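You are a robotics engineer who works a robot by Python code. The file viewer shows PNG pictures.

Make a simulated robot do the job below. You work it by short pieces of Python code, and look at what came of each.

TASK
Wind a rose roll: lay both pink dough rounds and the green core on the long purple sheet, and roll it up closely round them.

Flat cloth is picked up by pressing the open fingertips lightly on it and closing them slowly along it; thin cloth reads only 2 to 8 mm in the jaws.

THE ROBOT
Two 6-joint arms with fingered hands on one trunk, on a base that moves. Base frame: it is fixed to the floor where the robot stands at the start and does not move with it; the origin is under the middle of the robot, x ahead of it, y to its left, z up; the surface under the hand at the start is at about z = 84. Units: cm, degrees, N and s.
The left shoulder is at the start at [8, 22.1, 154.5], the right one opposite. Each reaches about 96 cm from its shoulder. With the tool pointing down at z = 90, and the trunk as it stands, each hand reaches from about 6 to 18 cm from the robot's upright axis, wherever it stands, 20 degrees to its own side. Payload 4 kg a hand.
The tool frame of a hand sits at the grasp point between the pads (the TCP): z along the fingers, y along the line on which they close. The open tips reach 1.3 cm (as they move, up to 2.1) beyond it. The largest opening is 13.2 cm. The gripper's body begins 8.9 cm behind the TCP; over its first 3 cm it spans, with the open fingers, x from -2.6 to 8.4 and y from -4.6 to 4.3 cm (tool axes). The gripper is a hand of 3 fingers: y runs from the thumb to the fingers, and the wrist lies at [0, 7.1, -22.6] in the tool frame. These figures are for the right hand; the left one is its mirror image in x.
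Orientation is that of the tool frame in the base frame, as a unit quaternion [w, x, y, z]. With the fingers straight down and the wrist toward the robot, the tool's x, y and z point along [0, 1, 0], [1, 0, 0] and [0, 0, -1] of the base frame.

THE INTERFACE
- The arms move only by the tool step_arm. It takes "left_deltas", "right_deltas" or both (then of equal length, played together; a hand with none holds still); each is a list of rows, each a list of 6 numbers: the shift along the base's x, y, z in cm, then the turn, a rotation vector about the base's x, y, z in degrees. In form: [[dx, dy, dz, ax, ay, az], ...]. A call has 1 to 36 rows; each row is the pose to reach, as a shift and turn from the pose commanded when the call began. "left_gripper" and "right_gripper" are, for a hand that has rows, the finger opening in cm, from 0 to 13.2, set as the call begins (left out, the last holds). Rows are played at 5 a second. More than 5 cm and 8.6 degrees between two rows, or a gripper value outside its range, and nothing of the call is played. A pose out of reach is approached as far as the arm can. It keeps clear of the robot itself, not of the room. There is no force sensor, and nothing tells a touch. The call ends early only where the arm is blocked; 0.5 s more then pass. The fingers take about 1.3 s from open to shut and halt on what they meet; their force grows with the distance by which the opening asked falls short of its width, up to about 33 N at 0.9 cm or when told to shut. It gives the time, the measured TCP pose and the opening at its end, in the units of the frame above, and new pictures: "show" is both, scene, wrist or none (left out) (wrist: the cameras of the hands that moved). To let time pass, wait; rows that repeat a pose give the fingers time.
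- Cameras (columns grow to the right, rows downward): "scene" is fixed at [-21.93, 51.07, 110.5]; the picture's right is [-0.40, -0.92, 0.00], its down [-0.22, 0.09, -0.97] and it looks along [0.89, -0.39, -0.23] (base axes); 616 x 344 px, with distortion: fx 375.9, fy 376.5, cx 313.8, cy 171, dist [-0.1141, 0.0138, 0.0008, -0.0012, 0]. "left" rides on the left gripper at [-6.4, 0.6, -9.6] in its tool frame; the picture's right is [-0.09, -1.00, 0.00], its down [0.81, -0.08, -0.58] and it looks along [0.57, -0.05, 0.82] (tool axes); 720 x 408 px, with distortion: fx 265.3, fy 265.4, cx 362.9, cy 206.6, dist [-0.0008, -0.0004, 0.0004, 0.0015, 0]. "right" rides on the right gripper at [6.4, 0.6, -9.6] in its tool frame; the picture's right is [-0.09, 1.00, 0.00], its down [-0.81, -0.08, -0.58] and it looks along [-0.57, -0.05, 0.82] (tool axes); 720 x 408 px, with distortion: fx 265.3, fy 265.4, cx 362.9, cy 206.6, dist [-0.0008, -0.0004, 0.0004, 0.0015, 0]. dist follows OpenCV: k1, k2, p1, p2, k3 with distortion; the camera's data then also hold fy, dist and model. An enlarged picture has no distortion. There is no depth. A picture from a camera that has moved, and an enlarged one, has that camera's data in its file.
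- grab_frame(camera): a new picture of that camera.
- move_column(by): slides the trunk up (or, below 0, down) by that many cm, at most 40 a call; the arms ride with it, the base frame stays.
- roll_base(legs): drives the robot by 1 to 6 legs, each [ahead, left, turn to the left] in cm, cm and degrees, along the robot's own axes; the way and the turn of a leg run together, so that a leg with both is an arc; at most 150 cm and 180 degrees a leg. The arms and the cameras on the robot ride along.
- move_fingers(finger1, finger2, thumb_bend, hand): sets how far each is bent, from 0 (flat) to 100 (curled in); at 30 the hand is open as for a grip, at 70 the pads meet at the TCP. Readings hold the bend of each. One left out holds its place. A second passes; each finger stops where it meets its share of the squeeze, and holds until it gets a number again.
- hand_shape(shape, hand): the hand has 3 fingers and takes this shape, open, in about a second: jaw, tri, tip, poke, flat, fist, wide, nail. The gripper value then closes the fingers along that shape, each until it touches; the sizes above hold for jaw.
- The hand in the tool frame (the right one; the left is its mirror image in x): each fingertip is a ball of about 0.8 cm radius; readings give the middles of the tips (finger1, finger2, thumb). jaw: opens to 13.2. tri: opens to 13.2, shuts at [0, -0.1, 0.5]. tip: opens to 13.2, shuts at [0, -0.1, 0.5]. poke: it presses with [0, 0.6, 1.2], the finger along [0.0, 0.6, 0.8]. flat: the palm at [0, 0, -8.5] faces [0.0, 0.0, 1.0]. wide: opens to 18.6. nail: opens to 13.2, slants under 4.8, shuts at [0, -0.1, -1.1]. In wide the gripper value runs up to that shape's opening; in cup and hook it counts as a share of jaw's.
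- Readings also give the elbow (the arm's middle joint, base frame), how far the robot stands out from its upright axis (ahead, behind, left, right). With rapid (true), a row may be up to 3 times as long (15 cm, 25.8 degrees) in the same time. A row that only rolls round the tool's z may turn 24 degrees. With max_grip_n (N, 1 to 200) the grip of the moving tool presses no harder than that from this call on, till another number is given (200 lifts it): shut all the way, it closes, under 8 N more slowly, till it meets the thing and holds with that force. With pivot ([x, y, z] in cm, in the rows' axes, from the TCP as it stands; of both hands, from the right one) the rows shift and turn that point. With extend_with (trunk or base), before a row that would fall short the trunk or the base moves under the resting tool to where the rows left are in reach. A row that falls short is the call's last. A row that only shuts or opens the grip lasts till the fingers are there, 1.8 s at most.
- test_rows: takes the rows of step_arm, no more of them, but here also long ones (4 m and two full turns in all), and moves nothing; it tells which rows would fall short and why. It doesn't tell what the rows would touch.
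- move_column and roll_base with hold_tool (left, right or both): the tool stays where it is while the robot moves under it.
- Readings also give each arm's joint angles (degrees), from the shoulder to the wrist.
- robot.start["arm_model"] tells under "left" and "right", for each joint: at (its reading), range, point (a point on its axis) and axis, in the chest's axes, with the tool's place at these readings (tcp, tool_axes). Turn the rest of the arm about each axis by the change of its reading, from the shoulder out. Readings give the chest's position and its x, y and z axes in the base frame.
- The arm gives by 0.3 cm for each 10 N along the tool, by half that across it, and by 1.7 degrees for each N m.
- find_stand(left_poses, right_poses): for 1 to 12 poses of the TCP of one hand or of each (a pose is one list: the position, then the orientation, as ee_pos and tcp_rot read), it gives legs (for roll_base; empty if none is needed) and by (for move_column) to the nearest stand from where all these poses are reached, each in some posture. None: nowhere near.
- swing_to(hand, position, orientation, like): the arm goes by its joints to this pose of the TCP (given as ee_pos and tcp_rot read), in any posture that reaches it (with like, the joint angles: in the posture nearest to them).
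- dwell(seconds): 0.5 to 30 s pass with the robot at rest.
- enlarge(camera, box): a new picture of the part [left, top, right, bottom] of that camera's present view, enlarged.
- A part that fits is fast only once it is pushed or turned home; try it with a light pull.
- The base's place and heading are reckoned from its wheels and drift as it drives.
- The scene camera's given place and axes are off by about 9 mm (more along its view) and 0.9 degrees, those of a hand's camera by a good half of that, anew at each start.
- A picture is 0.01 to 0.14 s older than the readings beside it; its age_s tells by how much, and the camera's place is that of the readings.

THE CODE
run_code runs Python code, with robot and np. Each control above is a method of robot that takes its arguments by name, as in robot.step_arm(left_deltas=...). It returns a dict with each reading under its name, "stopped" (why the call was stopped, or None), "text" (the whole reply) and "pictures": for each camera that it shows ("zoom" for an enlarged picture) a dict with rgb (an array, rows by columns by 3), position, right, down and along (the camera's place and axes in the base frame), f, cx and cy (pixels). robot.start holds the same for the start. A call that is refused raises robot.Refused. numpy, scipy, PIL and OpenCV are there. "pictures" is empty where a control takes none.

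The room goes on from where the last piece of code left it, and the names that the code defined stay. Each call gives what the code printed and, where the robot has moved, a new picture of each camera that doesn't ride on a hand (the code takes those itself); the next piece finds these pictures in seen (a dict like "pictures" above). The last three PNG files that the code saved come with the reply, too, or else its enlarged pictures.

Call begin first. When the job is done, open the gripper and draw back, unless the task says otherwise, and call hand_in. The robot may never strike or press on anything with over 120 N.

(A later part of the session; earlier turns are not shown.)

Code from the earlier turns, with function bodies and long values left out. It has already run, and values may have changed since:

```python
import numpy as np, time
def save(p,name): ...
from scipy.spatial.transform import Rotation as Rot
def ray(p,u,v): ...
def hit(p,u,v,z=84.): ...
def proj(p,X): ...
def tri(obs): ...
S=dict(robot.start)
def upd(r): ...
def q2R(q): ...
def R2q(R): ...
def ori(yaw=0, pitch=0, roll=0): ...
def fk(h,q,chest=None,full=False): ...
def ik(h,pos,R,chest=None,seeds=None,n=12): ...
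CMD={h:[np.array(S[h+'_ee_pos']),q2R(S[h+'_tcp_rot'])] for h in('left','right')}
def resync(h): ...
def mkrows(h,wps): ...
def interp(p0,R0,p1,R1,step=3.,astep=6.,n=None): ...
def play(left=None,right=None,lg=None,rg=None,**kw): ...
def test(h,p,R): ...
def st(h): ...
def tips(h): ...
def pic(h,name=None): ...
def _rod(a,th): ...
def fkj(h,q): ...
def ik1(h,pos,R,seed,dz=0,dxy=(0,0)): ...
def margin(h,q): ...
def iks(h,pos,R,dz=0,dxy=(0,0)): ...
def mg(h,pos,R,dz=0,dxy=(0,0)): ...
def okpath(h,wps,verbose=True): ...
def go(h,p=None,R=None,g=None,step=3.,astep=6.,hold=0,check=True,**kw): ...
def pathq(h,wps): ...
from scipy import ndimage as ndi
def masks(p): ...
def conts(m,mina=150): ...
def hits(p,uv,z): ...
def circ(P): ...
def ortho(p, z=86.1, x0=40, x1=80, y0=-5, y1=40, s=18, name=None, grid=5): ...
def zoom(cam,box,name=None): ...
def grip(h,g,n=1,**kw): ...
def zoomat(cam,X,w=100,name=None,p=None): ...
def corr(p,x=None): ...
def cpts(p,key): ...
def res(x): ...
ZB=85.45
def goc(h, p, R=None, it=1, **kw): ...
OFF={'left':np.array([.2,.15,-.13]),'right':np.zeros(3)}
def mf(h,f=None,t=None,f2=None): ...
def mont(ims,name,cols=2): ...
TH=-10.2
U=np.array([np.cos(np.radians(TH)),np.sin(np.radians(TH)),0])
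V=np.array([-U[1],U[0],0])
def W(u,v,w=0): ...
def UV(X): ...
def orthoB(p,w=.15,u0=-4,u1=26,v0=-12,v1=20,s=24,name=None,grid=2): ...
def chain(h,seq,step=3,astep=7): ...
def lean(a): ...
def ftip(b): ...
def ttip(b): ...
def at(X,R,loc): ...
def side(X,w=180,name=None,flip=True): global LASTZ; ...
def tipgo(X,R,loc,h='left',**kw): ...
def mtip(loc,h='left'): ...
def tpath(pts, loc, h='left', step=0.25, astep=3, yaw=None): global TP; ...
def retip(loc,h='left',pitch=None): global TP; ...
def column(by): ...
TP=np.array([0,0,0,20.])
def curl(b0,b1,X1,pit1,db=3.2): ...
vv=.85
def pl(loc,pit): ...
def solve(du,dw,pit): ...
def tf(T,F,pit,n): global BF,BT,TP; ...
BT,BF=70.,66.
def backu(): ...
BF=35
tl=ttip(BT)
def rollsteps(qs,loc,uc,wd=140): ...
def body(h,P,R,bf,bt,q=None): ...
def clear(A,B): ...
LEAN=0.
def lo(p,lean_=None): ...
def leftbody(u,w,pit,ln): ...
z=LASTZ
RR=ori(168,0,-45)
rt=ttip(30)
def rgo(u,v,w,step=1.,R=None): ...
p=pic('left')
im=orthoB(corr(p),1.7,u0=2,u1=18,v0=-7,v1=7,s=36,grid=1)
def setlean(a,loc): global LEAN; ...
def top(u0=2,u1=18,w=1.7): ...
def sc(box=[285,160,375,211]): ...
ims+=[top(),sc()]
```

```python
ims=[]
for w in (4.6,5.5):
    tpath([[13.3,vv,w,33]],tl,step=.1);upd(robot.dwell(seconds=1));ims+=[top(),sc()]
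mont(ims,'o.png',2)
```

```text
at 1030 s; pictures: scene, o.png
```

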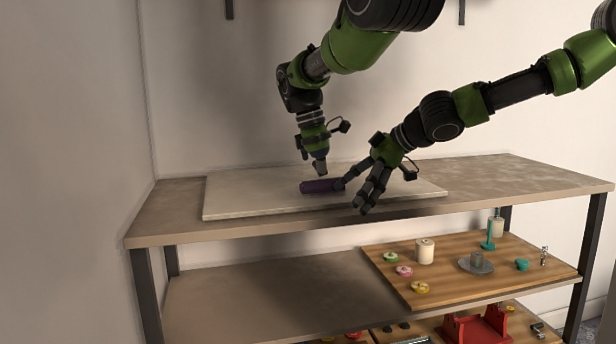

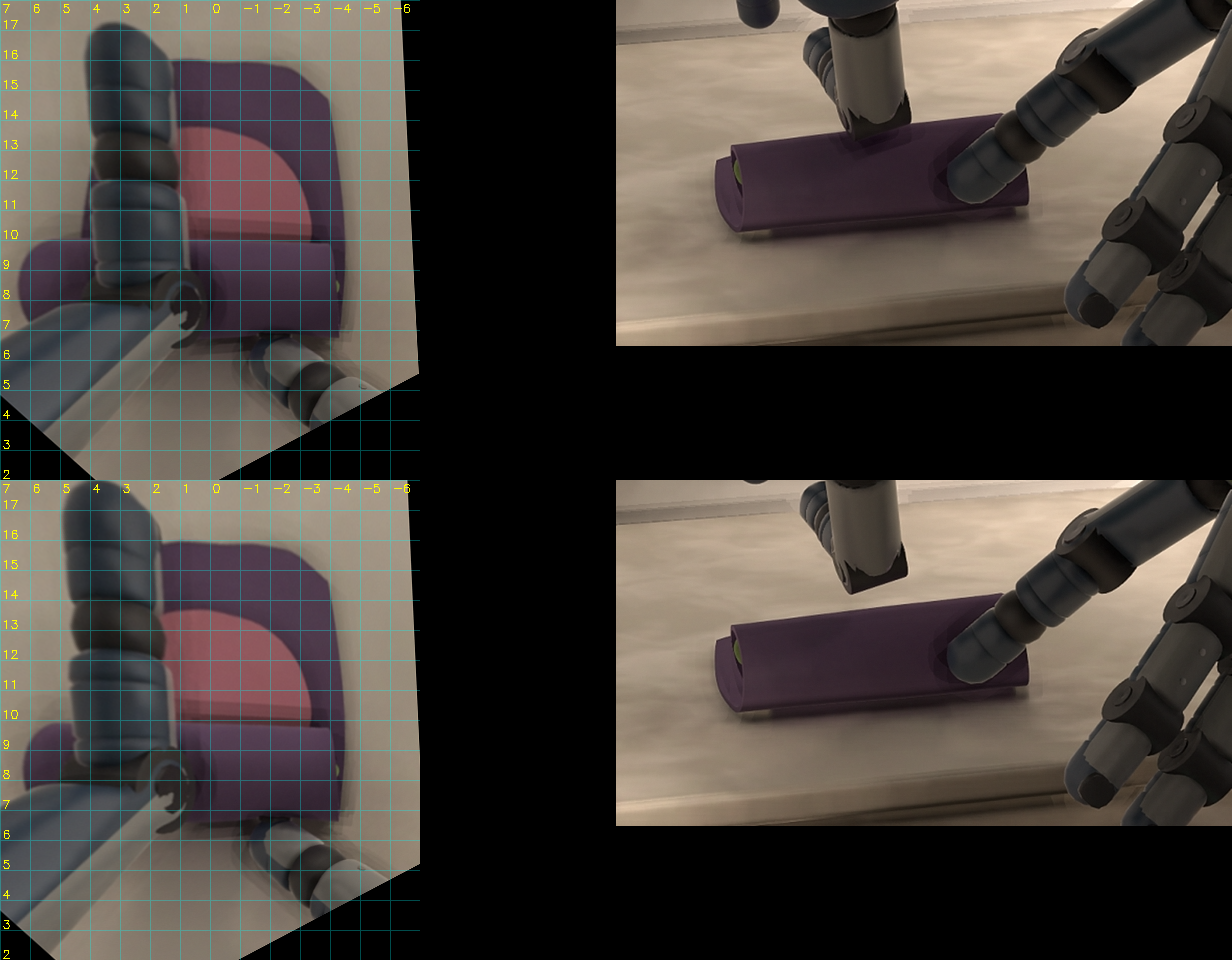

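```python
tpath([[6.5,vv,5.3,31]],tl,step=.6);tpath([[6.5,vv,3.9,31]],tl,step=.3);tpath([[6.8,vv,3.15,31]],tl,step=.12);print(mtip(tl));ims=[top(),sc()]
tpath([[7.6,vv,3.22,31]],tl,step=.12);print(mtip(tl));ims+=[top(),sc()]
mont(ims,'o.png',2)
```

```text
[6.83 0.72 3.11]
[7.58 0.88 3.28]
at 1038 s; pictures: scene, o.png
```

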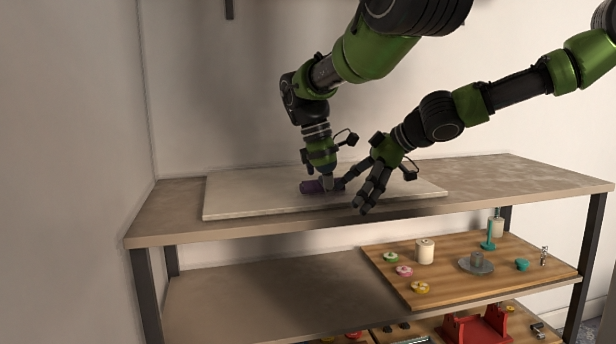

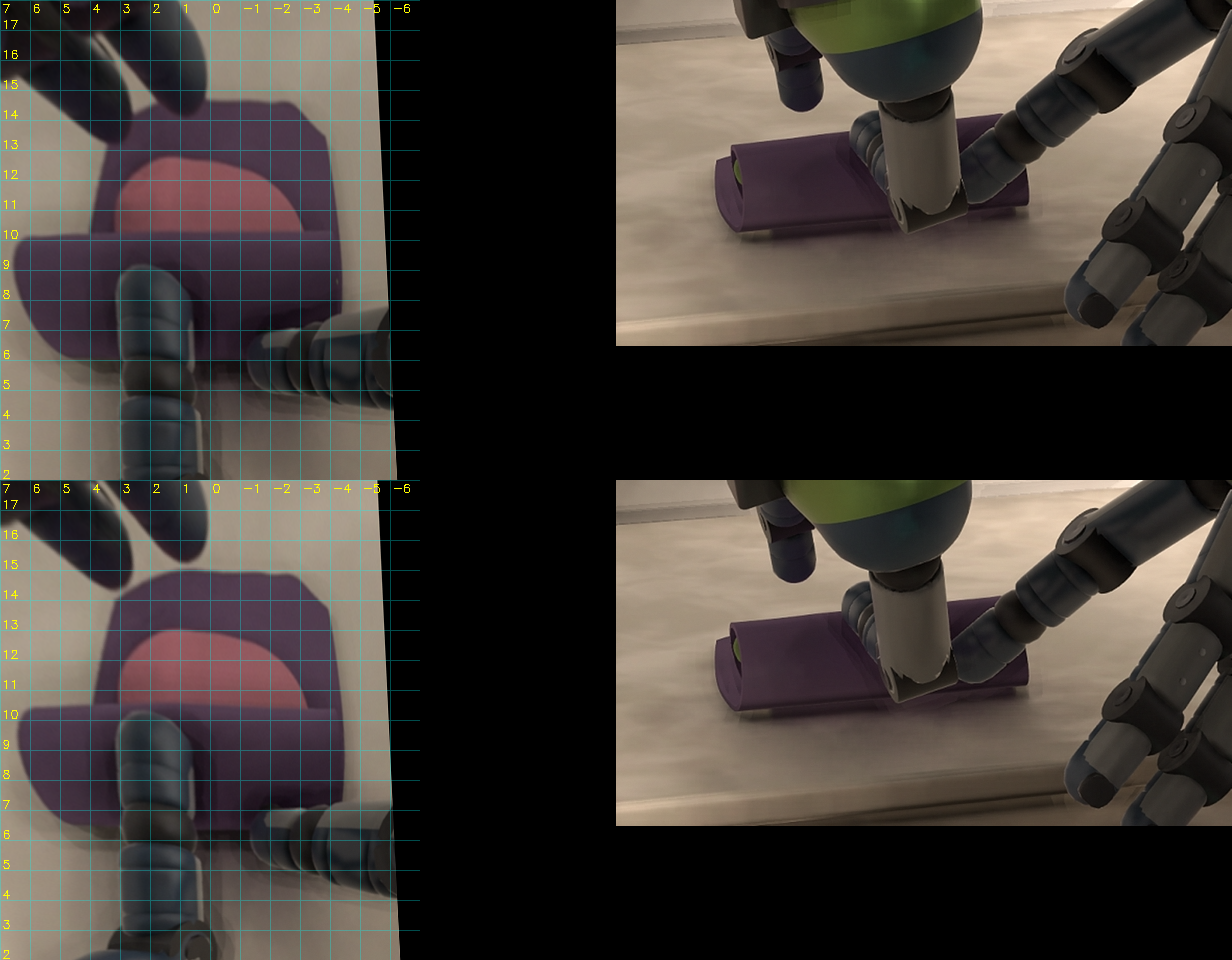

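```python
tpath([[8.4,vv,3.25,32],[9.4,vv,3.3,33]],tl,step=.12);print(mtip(tl));ims=[top(),sc()]
rgo(5.4,-2.6,1.7,.15);upd(robot.dwell(seconds=.5));ims+=[top(),sc()]
mont(ims,'o.png',2)
```

```text
[9.36 0.87 3.24]
R thumb [ 5.42 -2.48  1.73] [-44.3, -1.7, 0.0, 68.9, -50.3, -17.0, -64.8]
at 1043 s; pictures: scene, o.png
```

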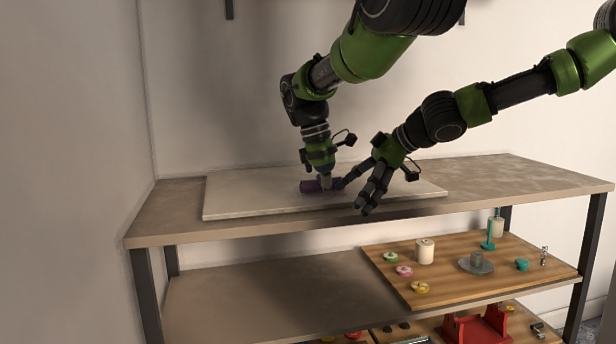

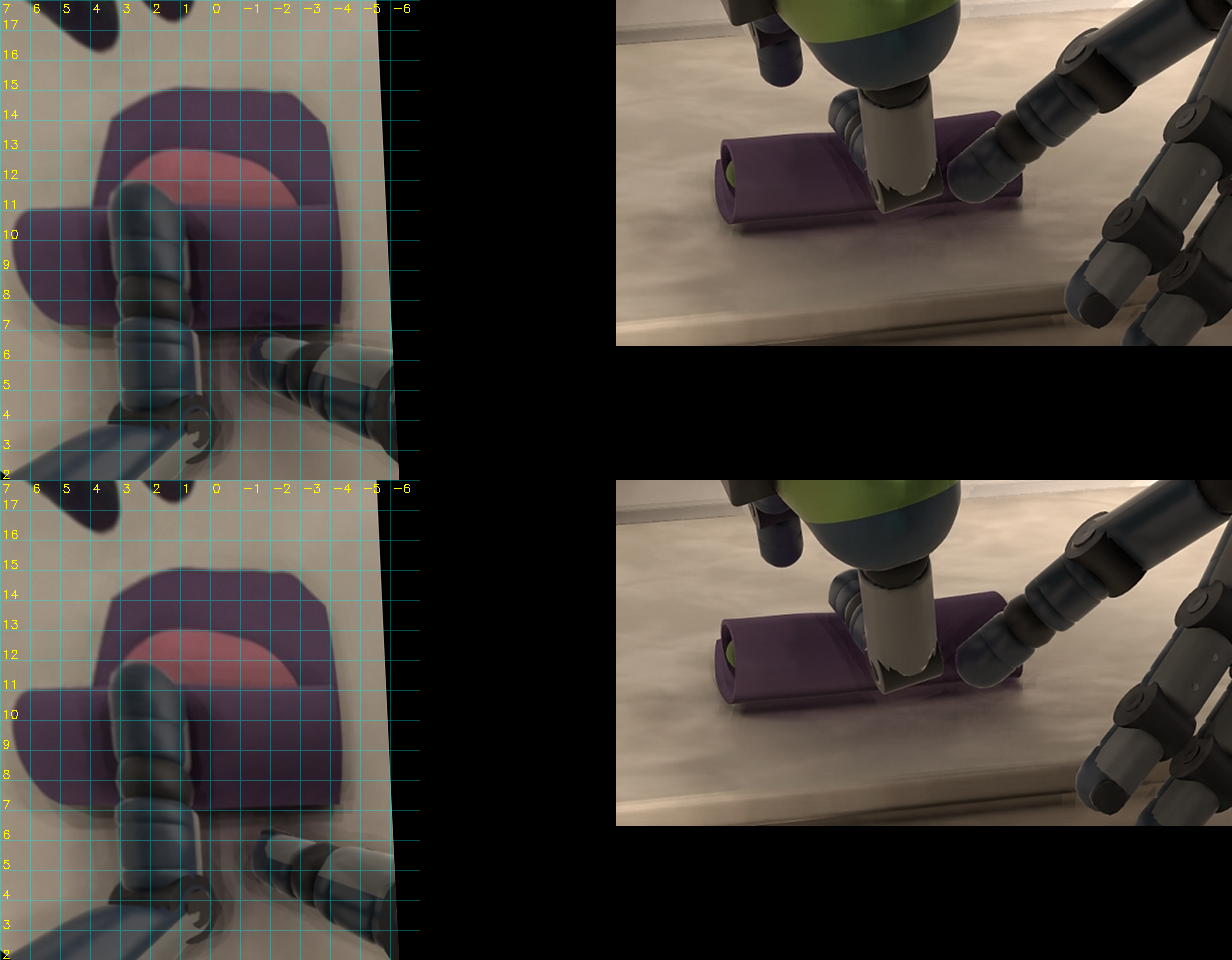

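```python
rgo(5,-8,2.4,.8);rgo(5,-15,3.2,1.2)
w=interp(*CMD['right'],W(12,-15.5,3.5),ori(155,0,-45),1.2,3);print(pathq('right',w))
go('right',W(12,-15.5,3.5),ori(155,0,-45),step=1.2,astep=3);st('right')
setlean(0,tl);ims=[side(W(11,0,2),160)];print(backu(),mtip(tl))
ims+=rollsteps([(10.1,3.38,33),(10.8,3.48,33),(11.5,3.6,33)],tl,11,160)
mont([ims[0],ims[-1]],'r.png',1);zoom('scene',[288,166,358,205],'z.png')
```

```text
R thumb [ 5.   -7.84  2.47] [-38.8, -9.1, 0.0, 77.8, -35.4, -14.6, -82.4]
R thumb [  4.79 -14.85   3.29] [-27.4, -16.5, 0.0, 85.4, 5.6, -11.8, -128.7]
[45, 45, 46, 47, 48, 49, 51, 53, 54, 56, 55, 53]
right pos [52.89 -0.2  89.44] err [-0.38 -0.07  0.49] rot err [ 0.38 -0.1   0.07] gap 13.18 bend [30.0, 30.0, 30.0] q [-18.0, -2.5, 0.0, 73.0, -10.1, -13.2, -111.2]
[ 8.33 -4.2   3.06] [9.33 0.77 3.23]
(10.1, 3.38, 33) [10.01  0.73  3.4 ] [35.0, 35.0, 91.0] back 8.47 adv 0.14
NOT ADVANCING
at 1054 s; pictures: scene, r.png, z.png
```

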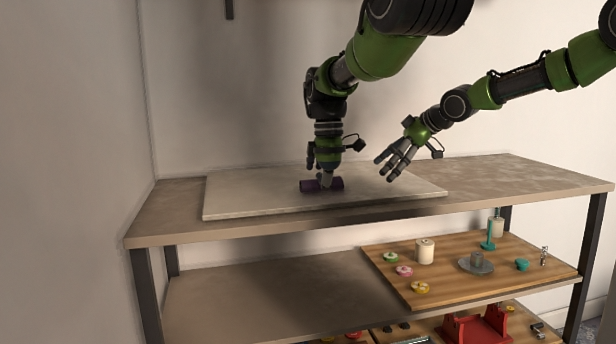

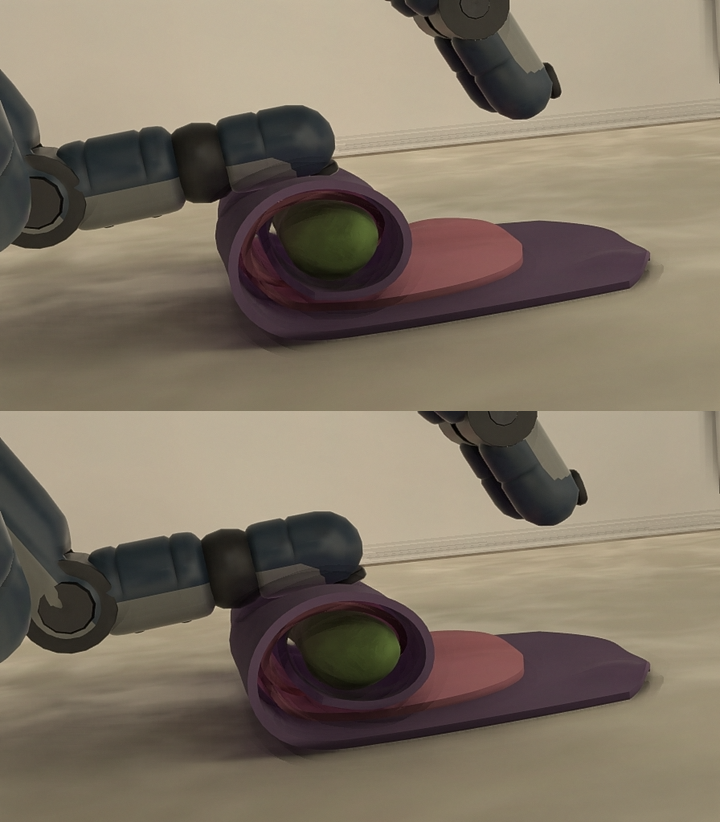

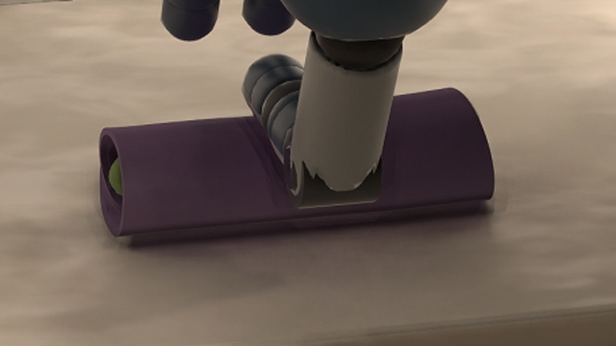

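```python
def backu():
    z=LASTZ;m=ndi.binary_opening(masks(z)['grn'],iterations=2);ys,xs=np.nonzero(m)
    r=ray(z,xs.mean(),ys.mean());o=np.array(z['position']);t=(-2.8-UV(o)[1])/(r@V);return UV(o+t*r).round(2)
print(backu())
ims=rollsteps([(10.8,3.45,33),(11.5,3.55,33),(12.2,3.66,33),(12.9,3.77,33),(13.6,3.88,33)],tl,11.5,160)
mont([ims[len(ims)//2],ims[-1]],'r.png',1);zoom('scene',[286,165,356,204],'z.png')
```

```text
[10.62 -2.8   1.71]
(10.8, 3.45, 33) [10.69  0.8   3.45] [35.0, 35.0, 91.0] back 11.03 adv 0.39
(11.5, 3.55, 33) [11.53  0.76  3.47] [35.0, 35.0, 91.0] back 11.44 adv 0.41
(12.2, 3.66, 33) [12.08  0.85  3.58] [35.0, 35.0, 91.0] back 11.7 adv 0.26
(12.9, 3.77, 33) [12.88  0.85  3.73] [35.0, 35.0, 91.0] back 12.08 adv 0.38
(13.6, 3.88, 33) [13.54  0.69  3.83] [35.0, 35.0, 91.0] back 12.38 adv 0.3
at 1061 s; pictures: scene, r.png, z.png
```

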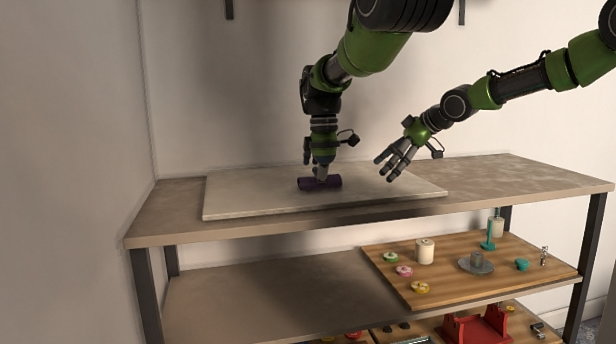

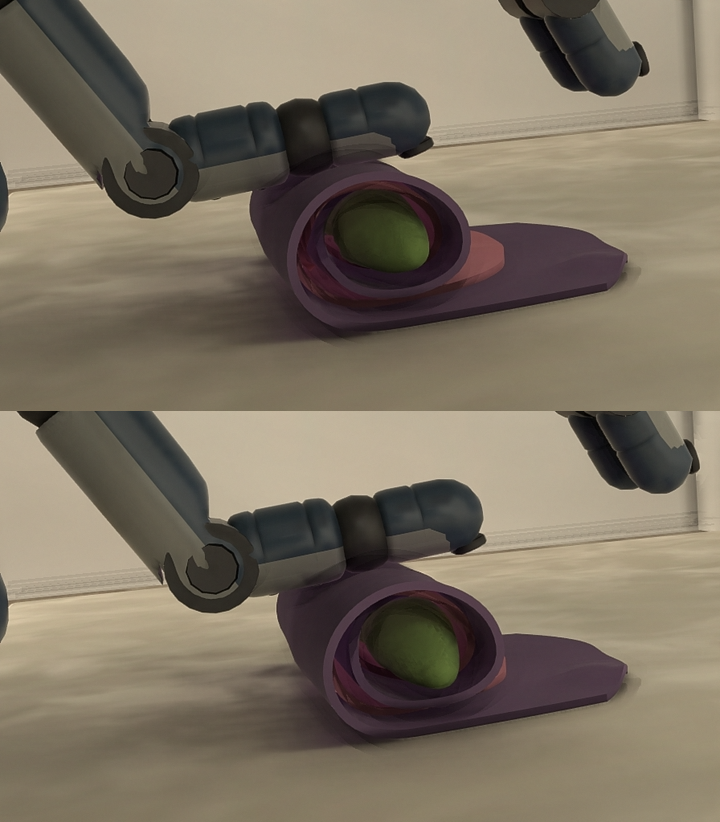

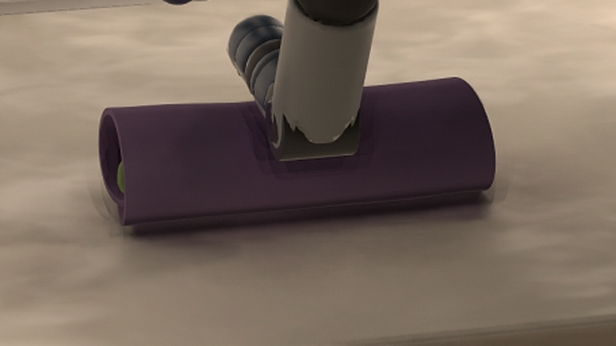

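```python
ims=rollsteps([(14.3,3.98,33),(15.0,4.08,33),(15.7,4.18,33),(16.4,4.28,33),(17.0,4.36,33)],tl,13,160)
mont([ims[len(ims)//2],ims[-1]],'r.png',1);mont([top(8,22,1.9),zoom('scene',[284,163,354,202])['rgb']],'z.png',2);print(S['left_joint angles'])
```

```text
(14.3, 3.98, 33) [14.25  0.85  3.9 ] [35.0, 35.0, 91.0] back 12.67 adv 0.3
(15.0, 4.08, 33) [14.78  0.92  4.1 ] [35.0, 35.0, 91.0] back 12.86 adv 0.19
(15.7, 4.18, 33) [15.5   0.69  4.06] [35.0, 35.0, 91.0] back 13.14 adv 0.28
(16.4, 4.28, 33) [16.25  0.75  4.15] [35.0, 35.0, 91.0] back 13.39 adv 0.25
(17.0, 4.36, 33) [16.92  0.79  4.27] [35.0, 35.0, 91.0] back 13.67 adv 0.28
[-7.2, 16.0, 0.0, 59.2, -0.4, -81.7, -3.1]
at 1068 s; pictures: scene, r.png, z.png
```

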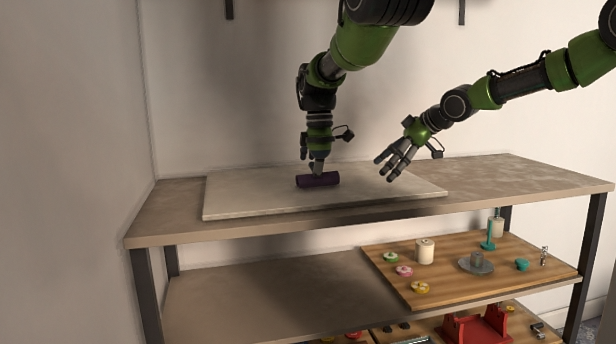

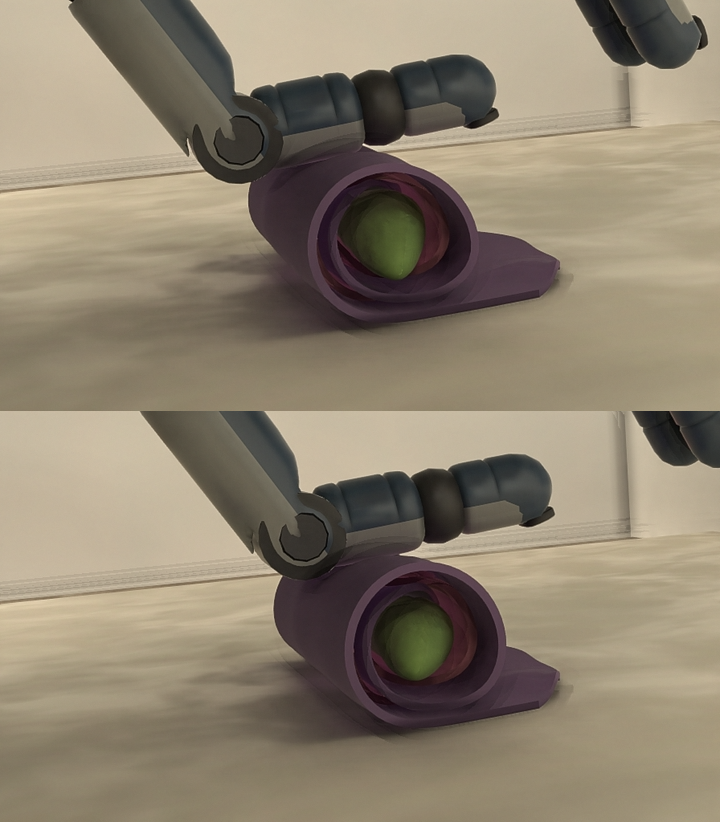

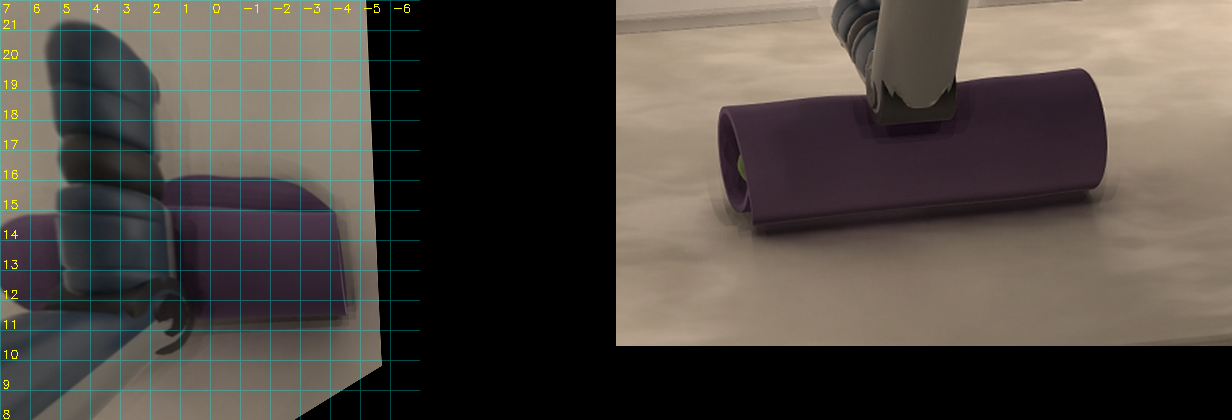

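```python
tpath([[17.0,vv,4.25,33]],tl,step=.08)
w=interp(*CMD['right'],at(W(9.5,-15,3.4),RR,rt)+OFF['right'],RR,1.2,3);print(pathq('right',w))
rgo(9.5,-15,3.4,1.2);rgo(9.5,-8,2.5,1.);rgo(9.6,-2.45,1.85,.5);ims=[top(7,21,1.8)]
rgo(10.6,-2.45,1.85,.15);setlean(14,tl);ims+=[top(7,21,1.8),sc([280,155,370,206])];mont(ims,'o.png',3)
```

```text
[55, 53, 48, 43, 39, 35, 31, 27, 23]
R thumb [  9.45 -15.22   3.69] [-21.4, -12.0, 0.0, 82.2, 24.6, -14.2, -150.3]
R thumb [ 9.43 -8.14  2.55] [-32.6, -4.7, 0.0, 73.5, -17.6, -11.9, -103.2]
R thumb [ 9.53 -2.45  1.99] [-39.0, 2.3, 0.0, 64.5, -42.8, -13.2, -74.9]
R thumb [10.5  -2.39  1.89] [-38.0, 3.5, 0.0, 63.0, -41.0, -12.4, -77.1]
at 1081 s; pictures: scene, o.png
```

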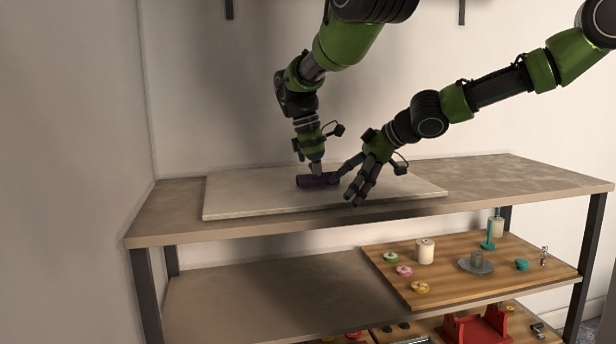

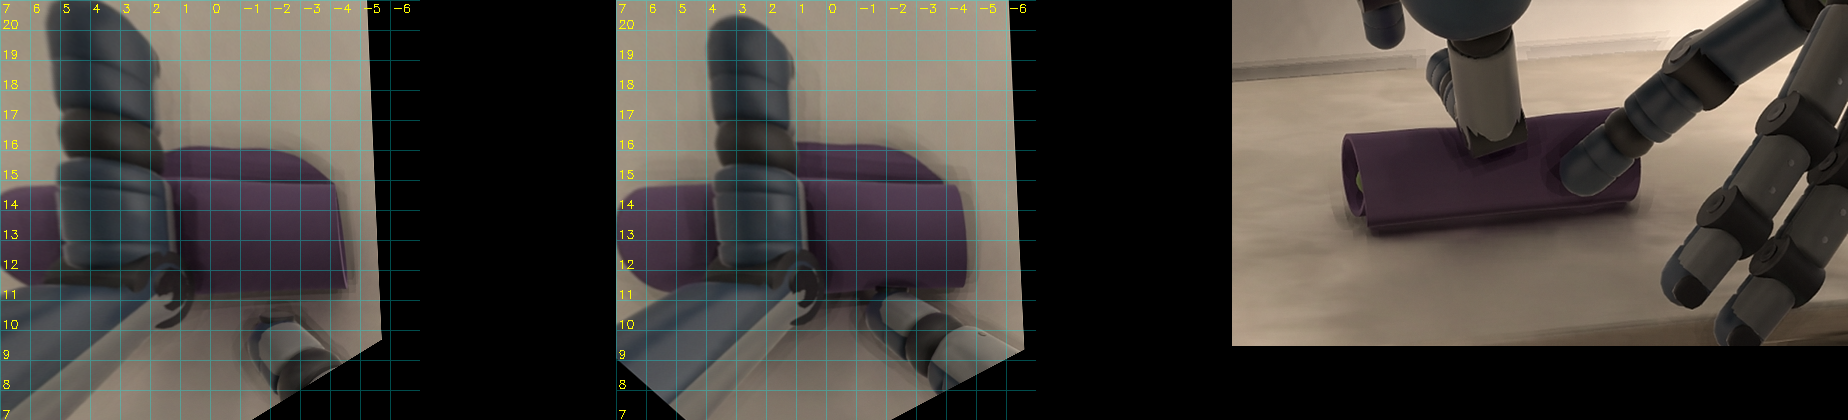

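```python
tpath([[17.0,vv,5.9,33]],tl,step=.12);upd(robot.dwell(seconds=1));ims=[top(7,21,1.8),sc([280,155,370,206])]
tpath([[11.3,vv,5.7,31]],tl,step=.6);tpath([[11.3,vv,4.3,31]],tl,step=.3);tpath([[11.65,vv,3.5,31]],tl,step=.12);print(mtip(tl))
tpath([[12.5,vv,3.6,31],[13.4,vv,3.68,32],[14.2,vv,3.75,33]],tl,step=.12);print(mtip(tl));ims+=[top(7,21,1.8),sc([280,155,370,206])]
mont(ims,'o.png',2)
```

```text
[11.62  0.65  3.33]
[14.14  0.73  3.77]
at 1096 s; pictures: scene, o.png
```

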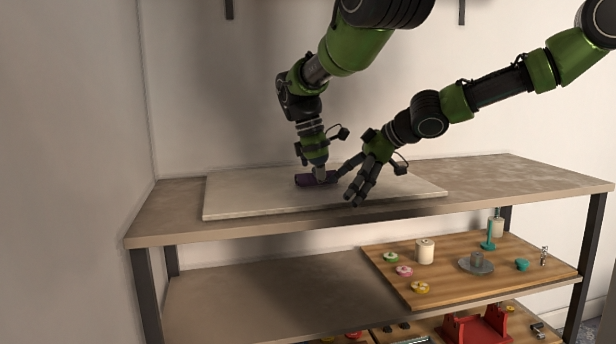

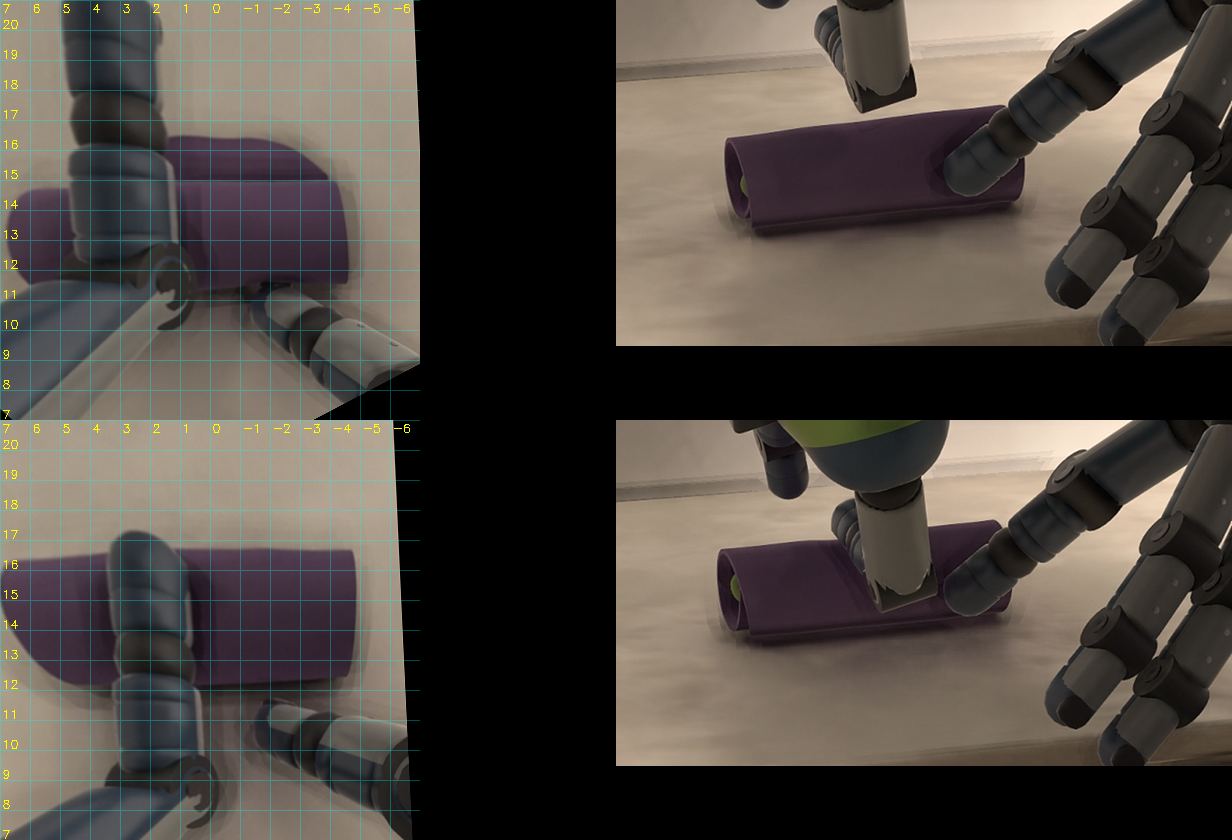

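```python
rgo(9.8,-2.8,1.9,.3);rgo(9.5,-8,2.5,.8);rgo(9.5,-15,3.4,1.2)
w=interp(*CMD['right'],W(19.5,-16,3.2),ori(155,0,-45),1.2,3);print(pathq('right',w))
go('right',W(19.5,-16,3.2),ori(155,0,-45),step=1.2,astep=3);st('right')
setlean(0,tl);ims=[side(W(15.5,0,2),150)];print(backu(),mtip(tl),UV(LASTZ['position']))
ims+=rollsteps([(14.9,3.83,33),(15.6,3.92,33),(16.3,4.02,33)],tl,15.5,150)
mont([ims[0],ims[-1]],'r.png',1);zoom('scene',[282,161,352,200],'z.png')
```

```text
R thumb [ 9.81 -2.73  1.9 ] [-38.6, 2.3, 0.0, 64.5, -41.9, -12.9, -76.0]
R thumb [ 9.52 -8.09  2.63] [-32.7, -4.7, 0.0, 73.5, -17.6, -11.9, -103.2]
R thumb [  9.41 -15.18   3.54] [-21.5, -11.7, 0.0, 81.9, 24.2, -14.3, -149.9]
[23, 23, 23, 24, 24, 25, 26, 26, 27, 28, 29, 30, 31, 33, 34]
right pos [60.25 -2.08 89.05] err [-0.31 -0.13  0.4 ] rot err [0.37 0.34 0.51] gap 13.18 bend [30.0, 30.0, 30.0] q [-12.0, 8.9, 0.0, 59.1, 17.1, -11.3, -141.2]
[15.18 -2.8   1.89] [14.2   0.72  3.74] [ 15.88 -27.03   5.98]
(14.9, 3.83, 33) [14.86  0.74  3.73] [35.0, 35.0, 91.0] back 15.56 adv 0.37
(15.6, 3.92, 33) [15.5   0.69  3.8 ] [35.0, 35.0, 91.0] back 15.85 adv 0.29
(16.3, 4.02, 33) [16.2   0.82  3.96] [35.0, 35.0, 91.0] back 16.2 adv 0.35
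at 1112 s; pictures: scene, r.png, z.png
```

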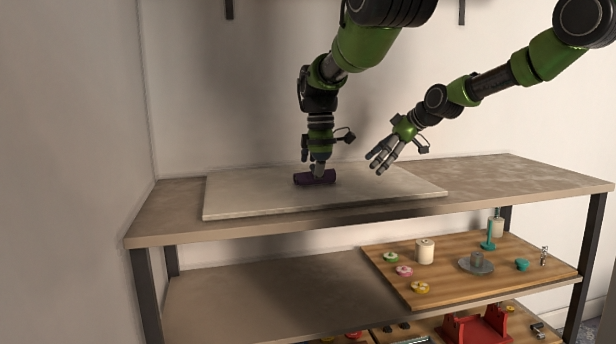

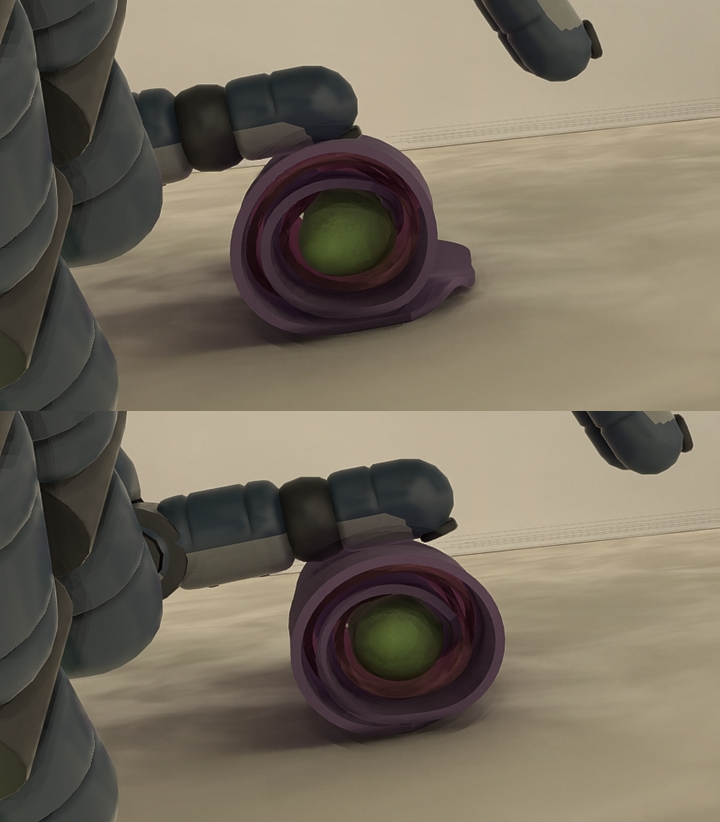

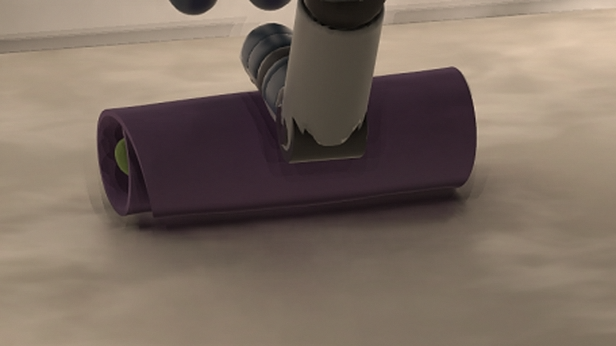

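```python
ims=rollsteps([(16.9,4.1,33),(17.5,4.17,33)],tl,16,150);ims=[ims[-1]];b0=backu()[0]
for w in (4.3,4.45,4.6,4.75,4.9):
    tpath([[17.5,vv,w,33]],tl,step=.08);upd(robot.dwell(seconds=1));im=side(W(16,0,2),150);b=backu()[0];print(w,mtip(tl),b,round(b-b0,2))
    if b-b0<-.4: break
ims.append(im);mont(ims,'r.png',1);zoom('scene',[282,161,352,200],'z.png')
```

```text
(16.9, 4.1, 33) [16.79  0.71  4.01] [35.0, 35.0, 91.0] back 16.2 adv -0.01
NOT ADVANCING
4.3 [17.47  0.77  4.34] 16.35 0.15
4.45 [17.43  0.71  4.37] 15.97 -0.23
4.6 [17.43  0.71  4.37] 15.97 -0.23
4.75 [17.45  0.88  4.58] 15.97 -0.23
4.9 [17.24  0.67  4.77] 15.97 -0.23
at 1123 s; pictures: scene, r.png, z.png
```

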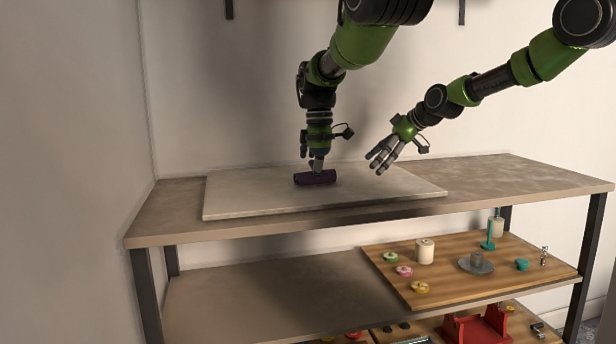

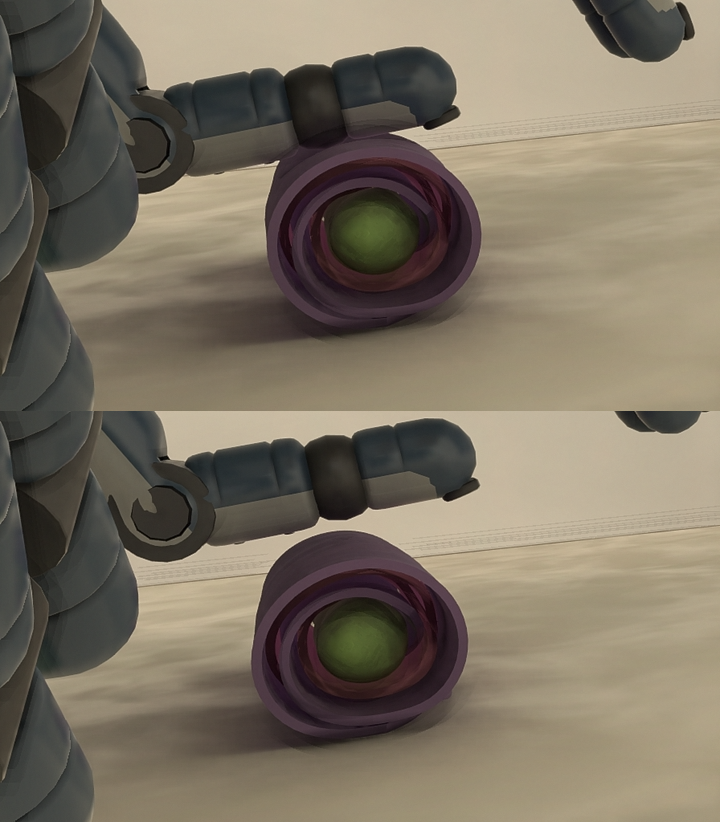

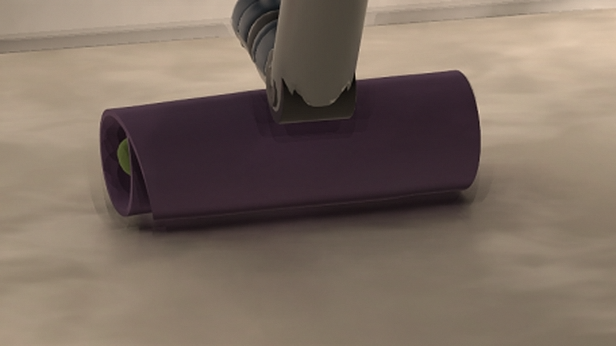

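```python
print(TP)
im=side(W(16,0,2),150,'s.png')
print(backu())
z=zoom('scene',[282,161,352,200],'z.png')
print(st('left'),st('right'))
```

```text
[17.5   0.85  4.9  33.  ]
[15.97 -2.8   1.85]
left pos [60.57 15.   88.08] err [-0.55 -0.17 -0.03] rot err [ 0.09 -0.17 -0.43] gap 3.85 bend [35.0, 35.0, 91.0] q [-7.3, 16.3, 0.0, 59.6, -0.5, -82.5, -3.0]
right pos [60.25 -2.11 89.02] err [-0.31 -0.16  0.37] rot err [0.37 0.34 0.51] gap 13.18 bend [30.0, 30.0, 30.0] q [-11.9, 8.9, 0.0, 59.0, 17.0, -11.2, -141.2]
None None
at 1123 s; pictures: s.png, z.png
```

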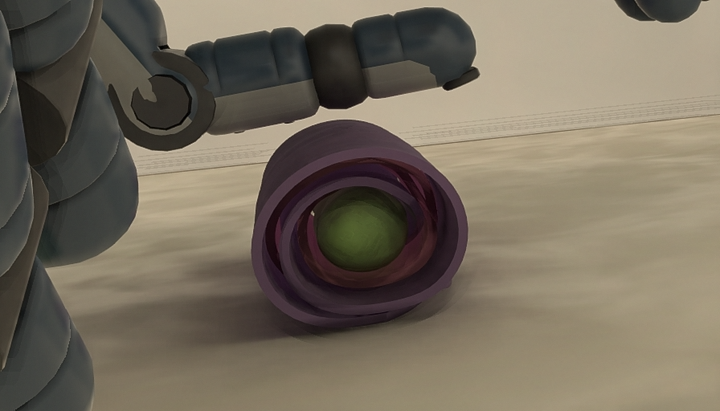

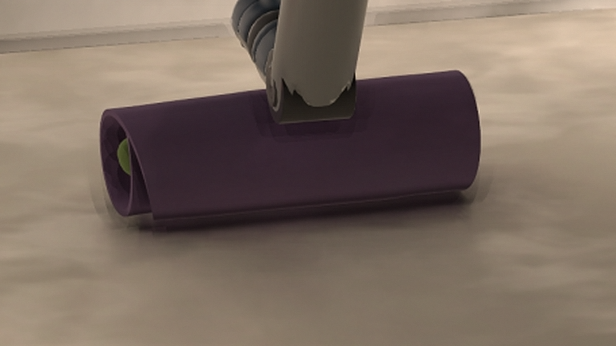

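```python
tpath([[17.5,vv,5.6,33]],tl,step=.15)
ims=[]
for k in range(4):
    upd(robot.dwell(seconds=5))
    im=side(W(16,0,2),150,'s.png'); print(backu())
    ims.append(im)
z=zoom('scene',[282,161,352,200],'z.png')
```

```text
[15.97 -2.8   1.86]
[15.97 -2.8   1.86]
[15.97 -2.8   1.86]
[15.97 -2.8   1.86]
at 1145 s; pictures: scene, s.png, z.png
```

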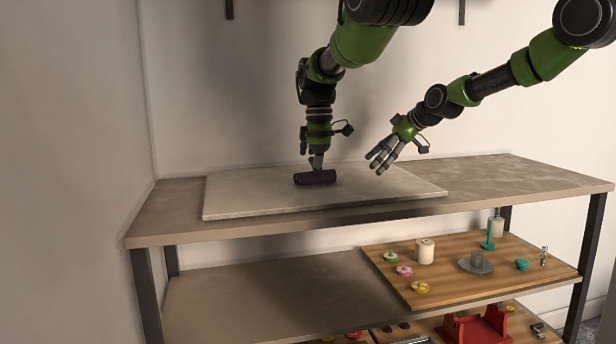

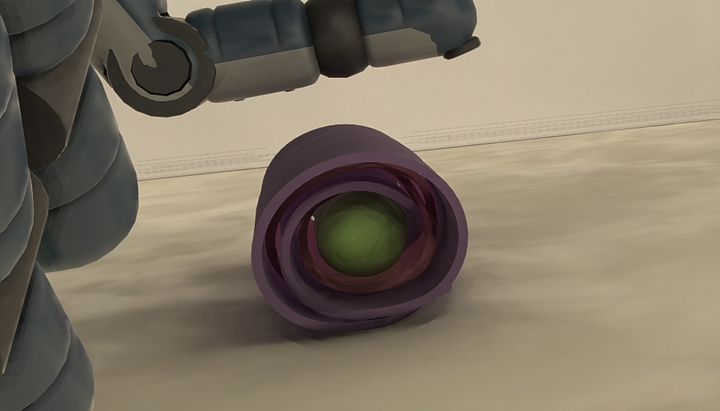

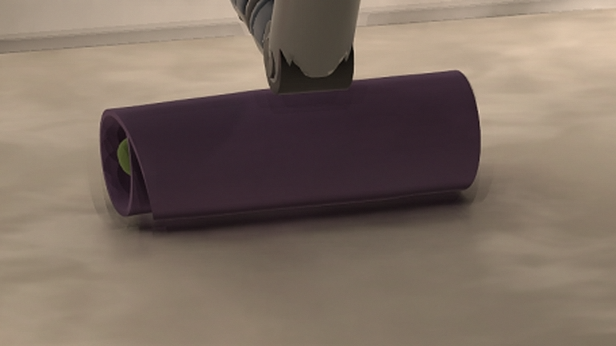

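```python
tpath([[17.5,vv,8,33]],tl,step=.4)
tpath([[16,vv,14,36]],tl,step=1.0)
print(st('left'))
im=side(W(16,0,2),150,'s.png'); print(backu())
pic('left','l.png')
z=zoom('scene',[282,161,352,200],'z.png')
```

```text
left pos [59.35 15.35 97.17] err [-0.41 -0.06 -0.  ] rot err [ 0.21 -0.17 -0.22] gap 3.85 bend [35.0, 35.0, 91.0] q [-7.2, 9.0, 0.0, 84.5, -0.5, -97.3, -3.2]
None
[15.97 -2.8   1.86]
at 1149 s; pictures: scene, s.png, l.png, z.png
```

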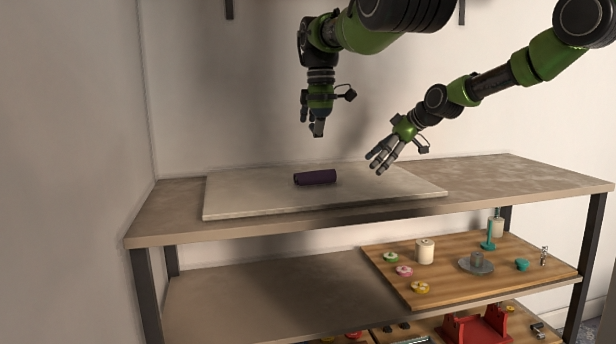

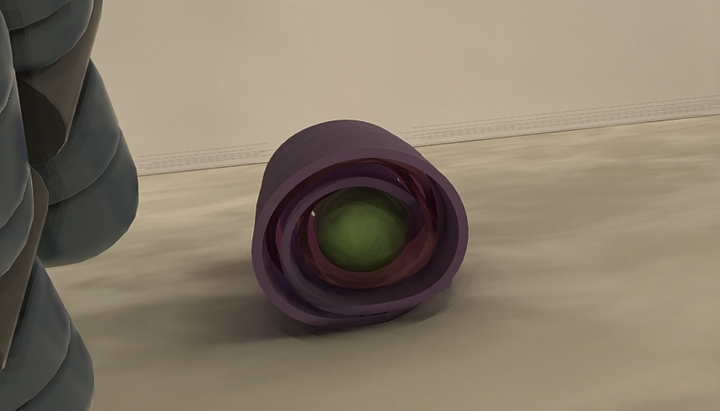

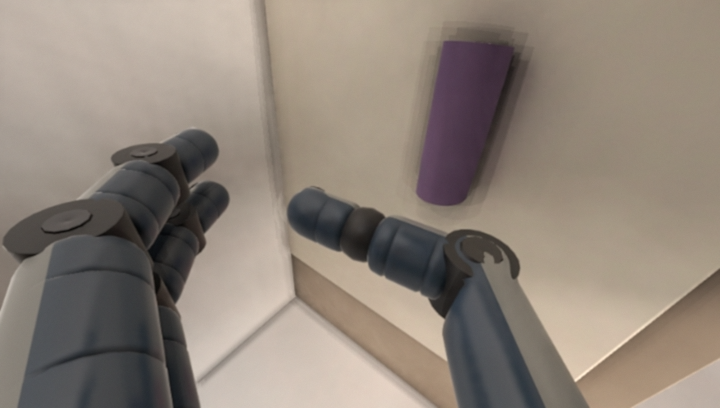

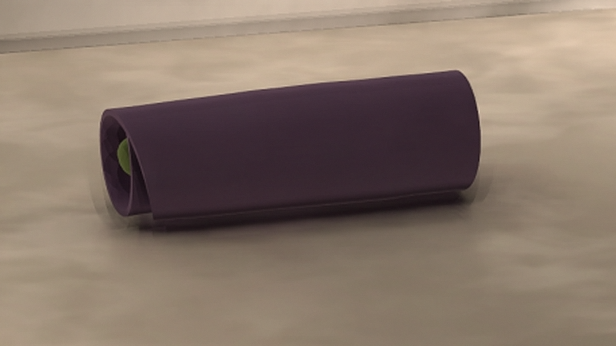

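```python
mf('left',30,30)
print(st('left'))
im=side(W(16,-2,2),95,'s.png')
import inspect
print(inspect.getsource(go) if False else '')
r=robot.enlarge(camera='left',box=[360,0,600,240])
from PIL import Image
Image.fromarray(r['pictures']['zoom']['rgb']).save('lz.png')
```

```text
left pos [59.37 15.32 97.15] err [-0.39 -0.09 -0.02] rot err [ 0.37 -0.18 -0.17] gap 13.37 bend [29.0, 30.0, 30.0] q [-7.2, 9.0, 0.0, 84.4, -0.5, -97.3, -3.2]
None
at 1150 s; pictures: scene, s.png, lz.png
```

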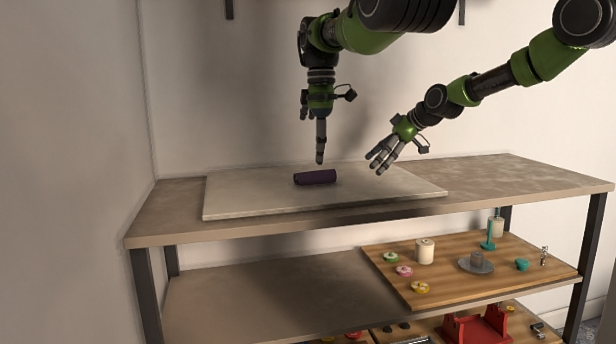

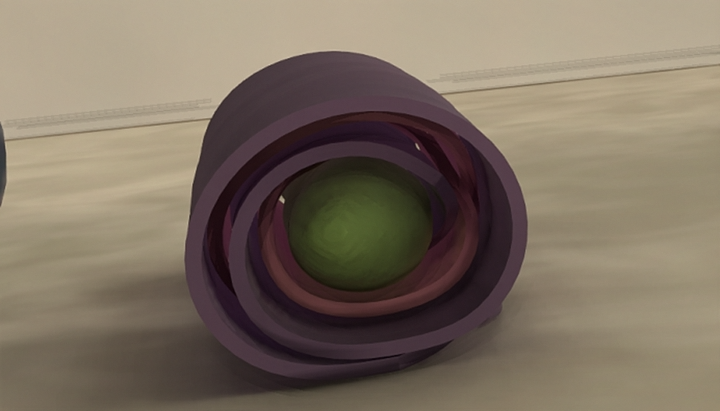

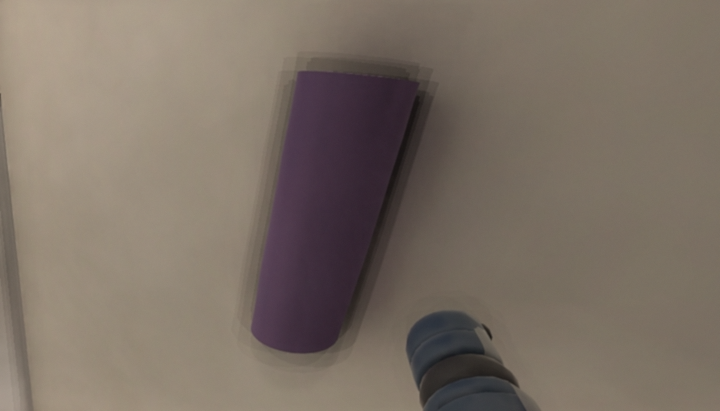

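```python
Rl=lo(40)
p=np.array([59.37,15.32,97.15])
go('left',p+np.array([-2,0,4]),lo(38),None,1.5,3) if True else None
print(st('left'))
go('left',p+np.array([-16,6,8]),lo(45),None,2.5,3)
print(st('left'))
go('right',W(17,-22,8),ori(155,0,-45),None,2,3)
im=side(W(16,0,2),120,'s.png')
print(st('right'))
```

```text
left pos [ 57.1   15.23 101.28] err [-0.27 -0.09  0.13] rot err [-0.13 -0.02 -0.14] gap 13.47 bend [29.0, 30.0, 30.0] q [-7.5, 4.4, 0.0, 96.5, 0.0, -102.8, -2.8]
None
left pos [ 43.02  21.3  105.21] err [-0.35 -0.02  0.06] rot err [ 0.18 -0.21 -0.26] gap 13.47 bend [29.0, 30.0, 30.0] q [2.6, -21.3, 0.0, 125.1, 1.1, -98.7, -13.0]
None
right pos [56.57 -7.69 93.68] err [-0.47 -0.28  0.23] rot err [0.37 0.34 0.51] gap 13.18 bend [30.0, 30.0, 30.0] q [-4.5, -1.4, 0.0, 79.8, 24.3, -23.7, -151.0]
None
at 1155 s; pictures: scene, s.png
```

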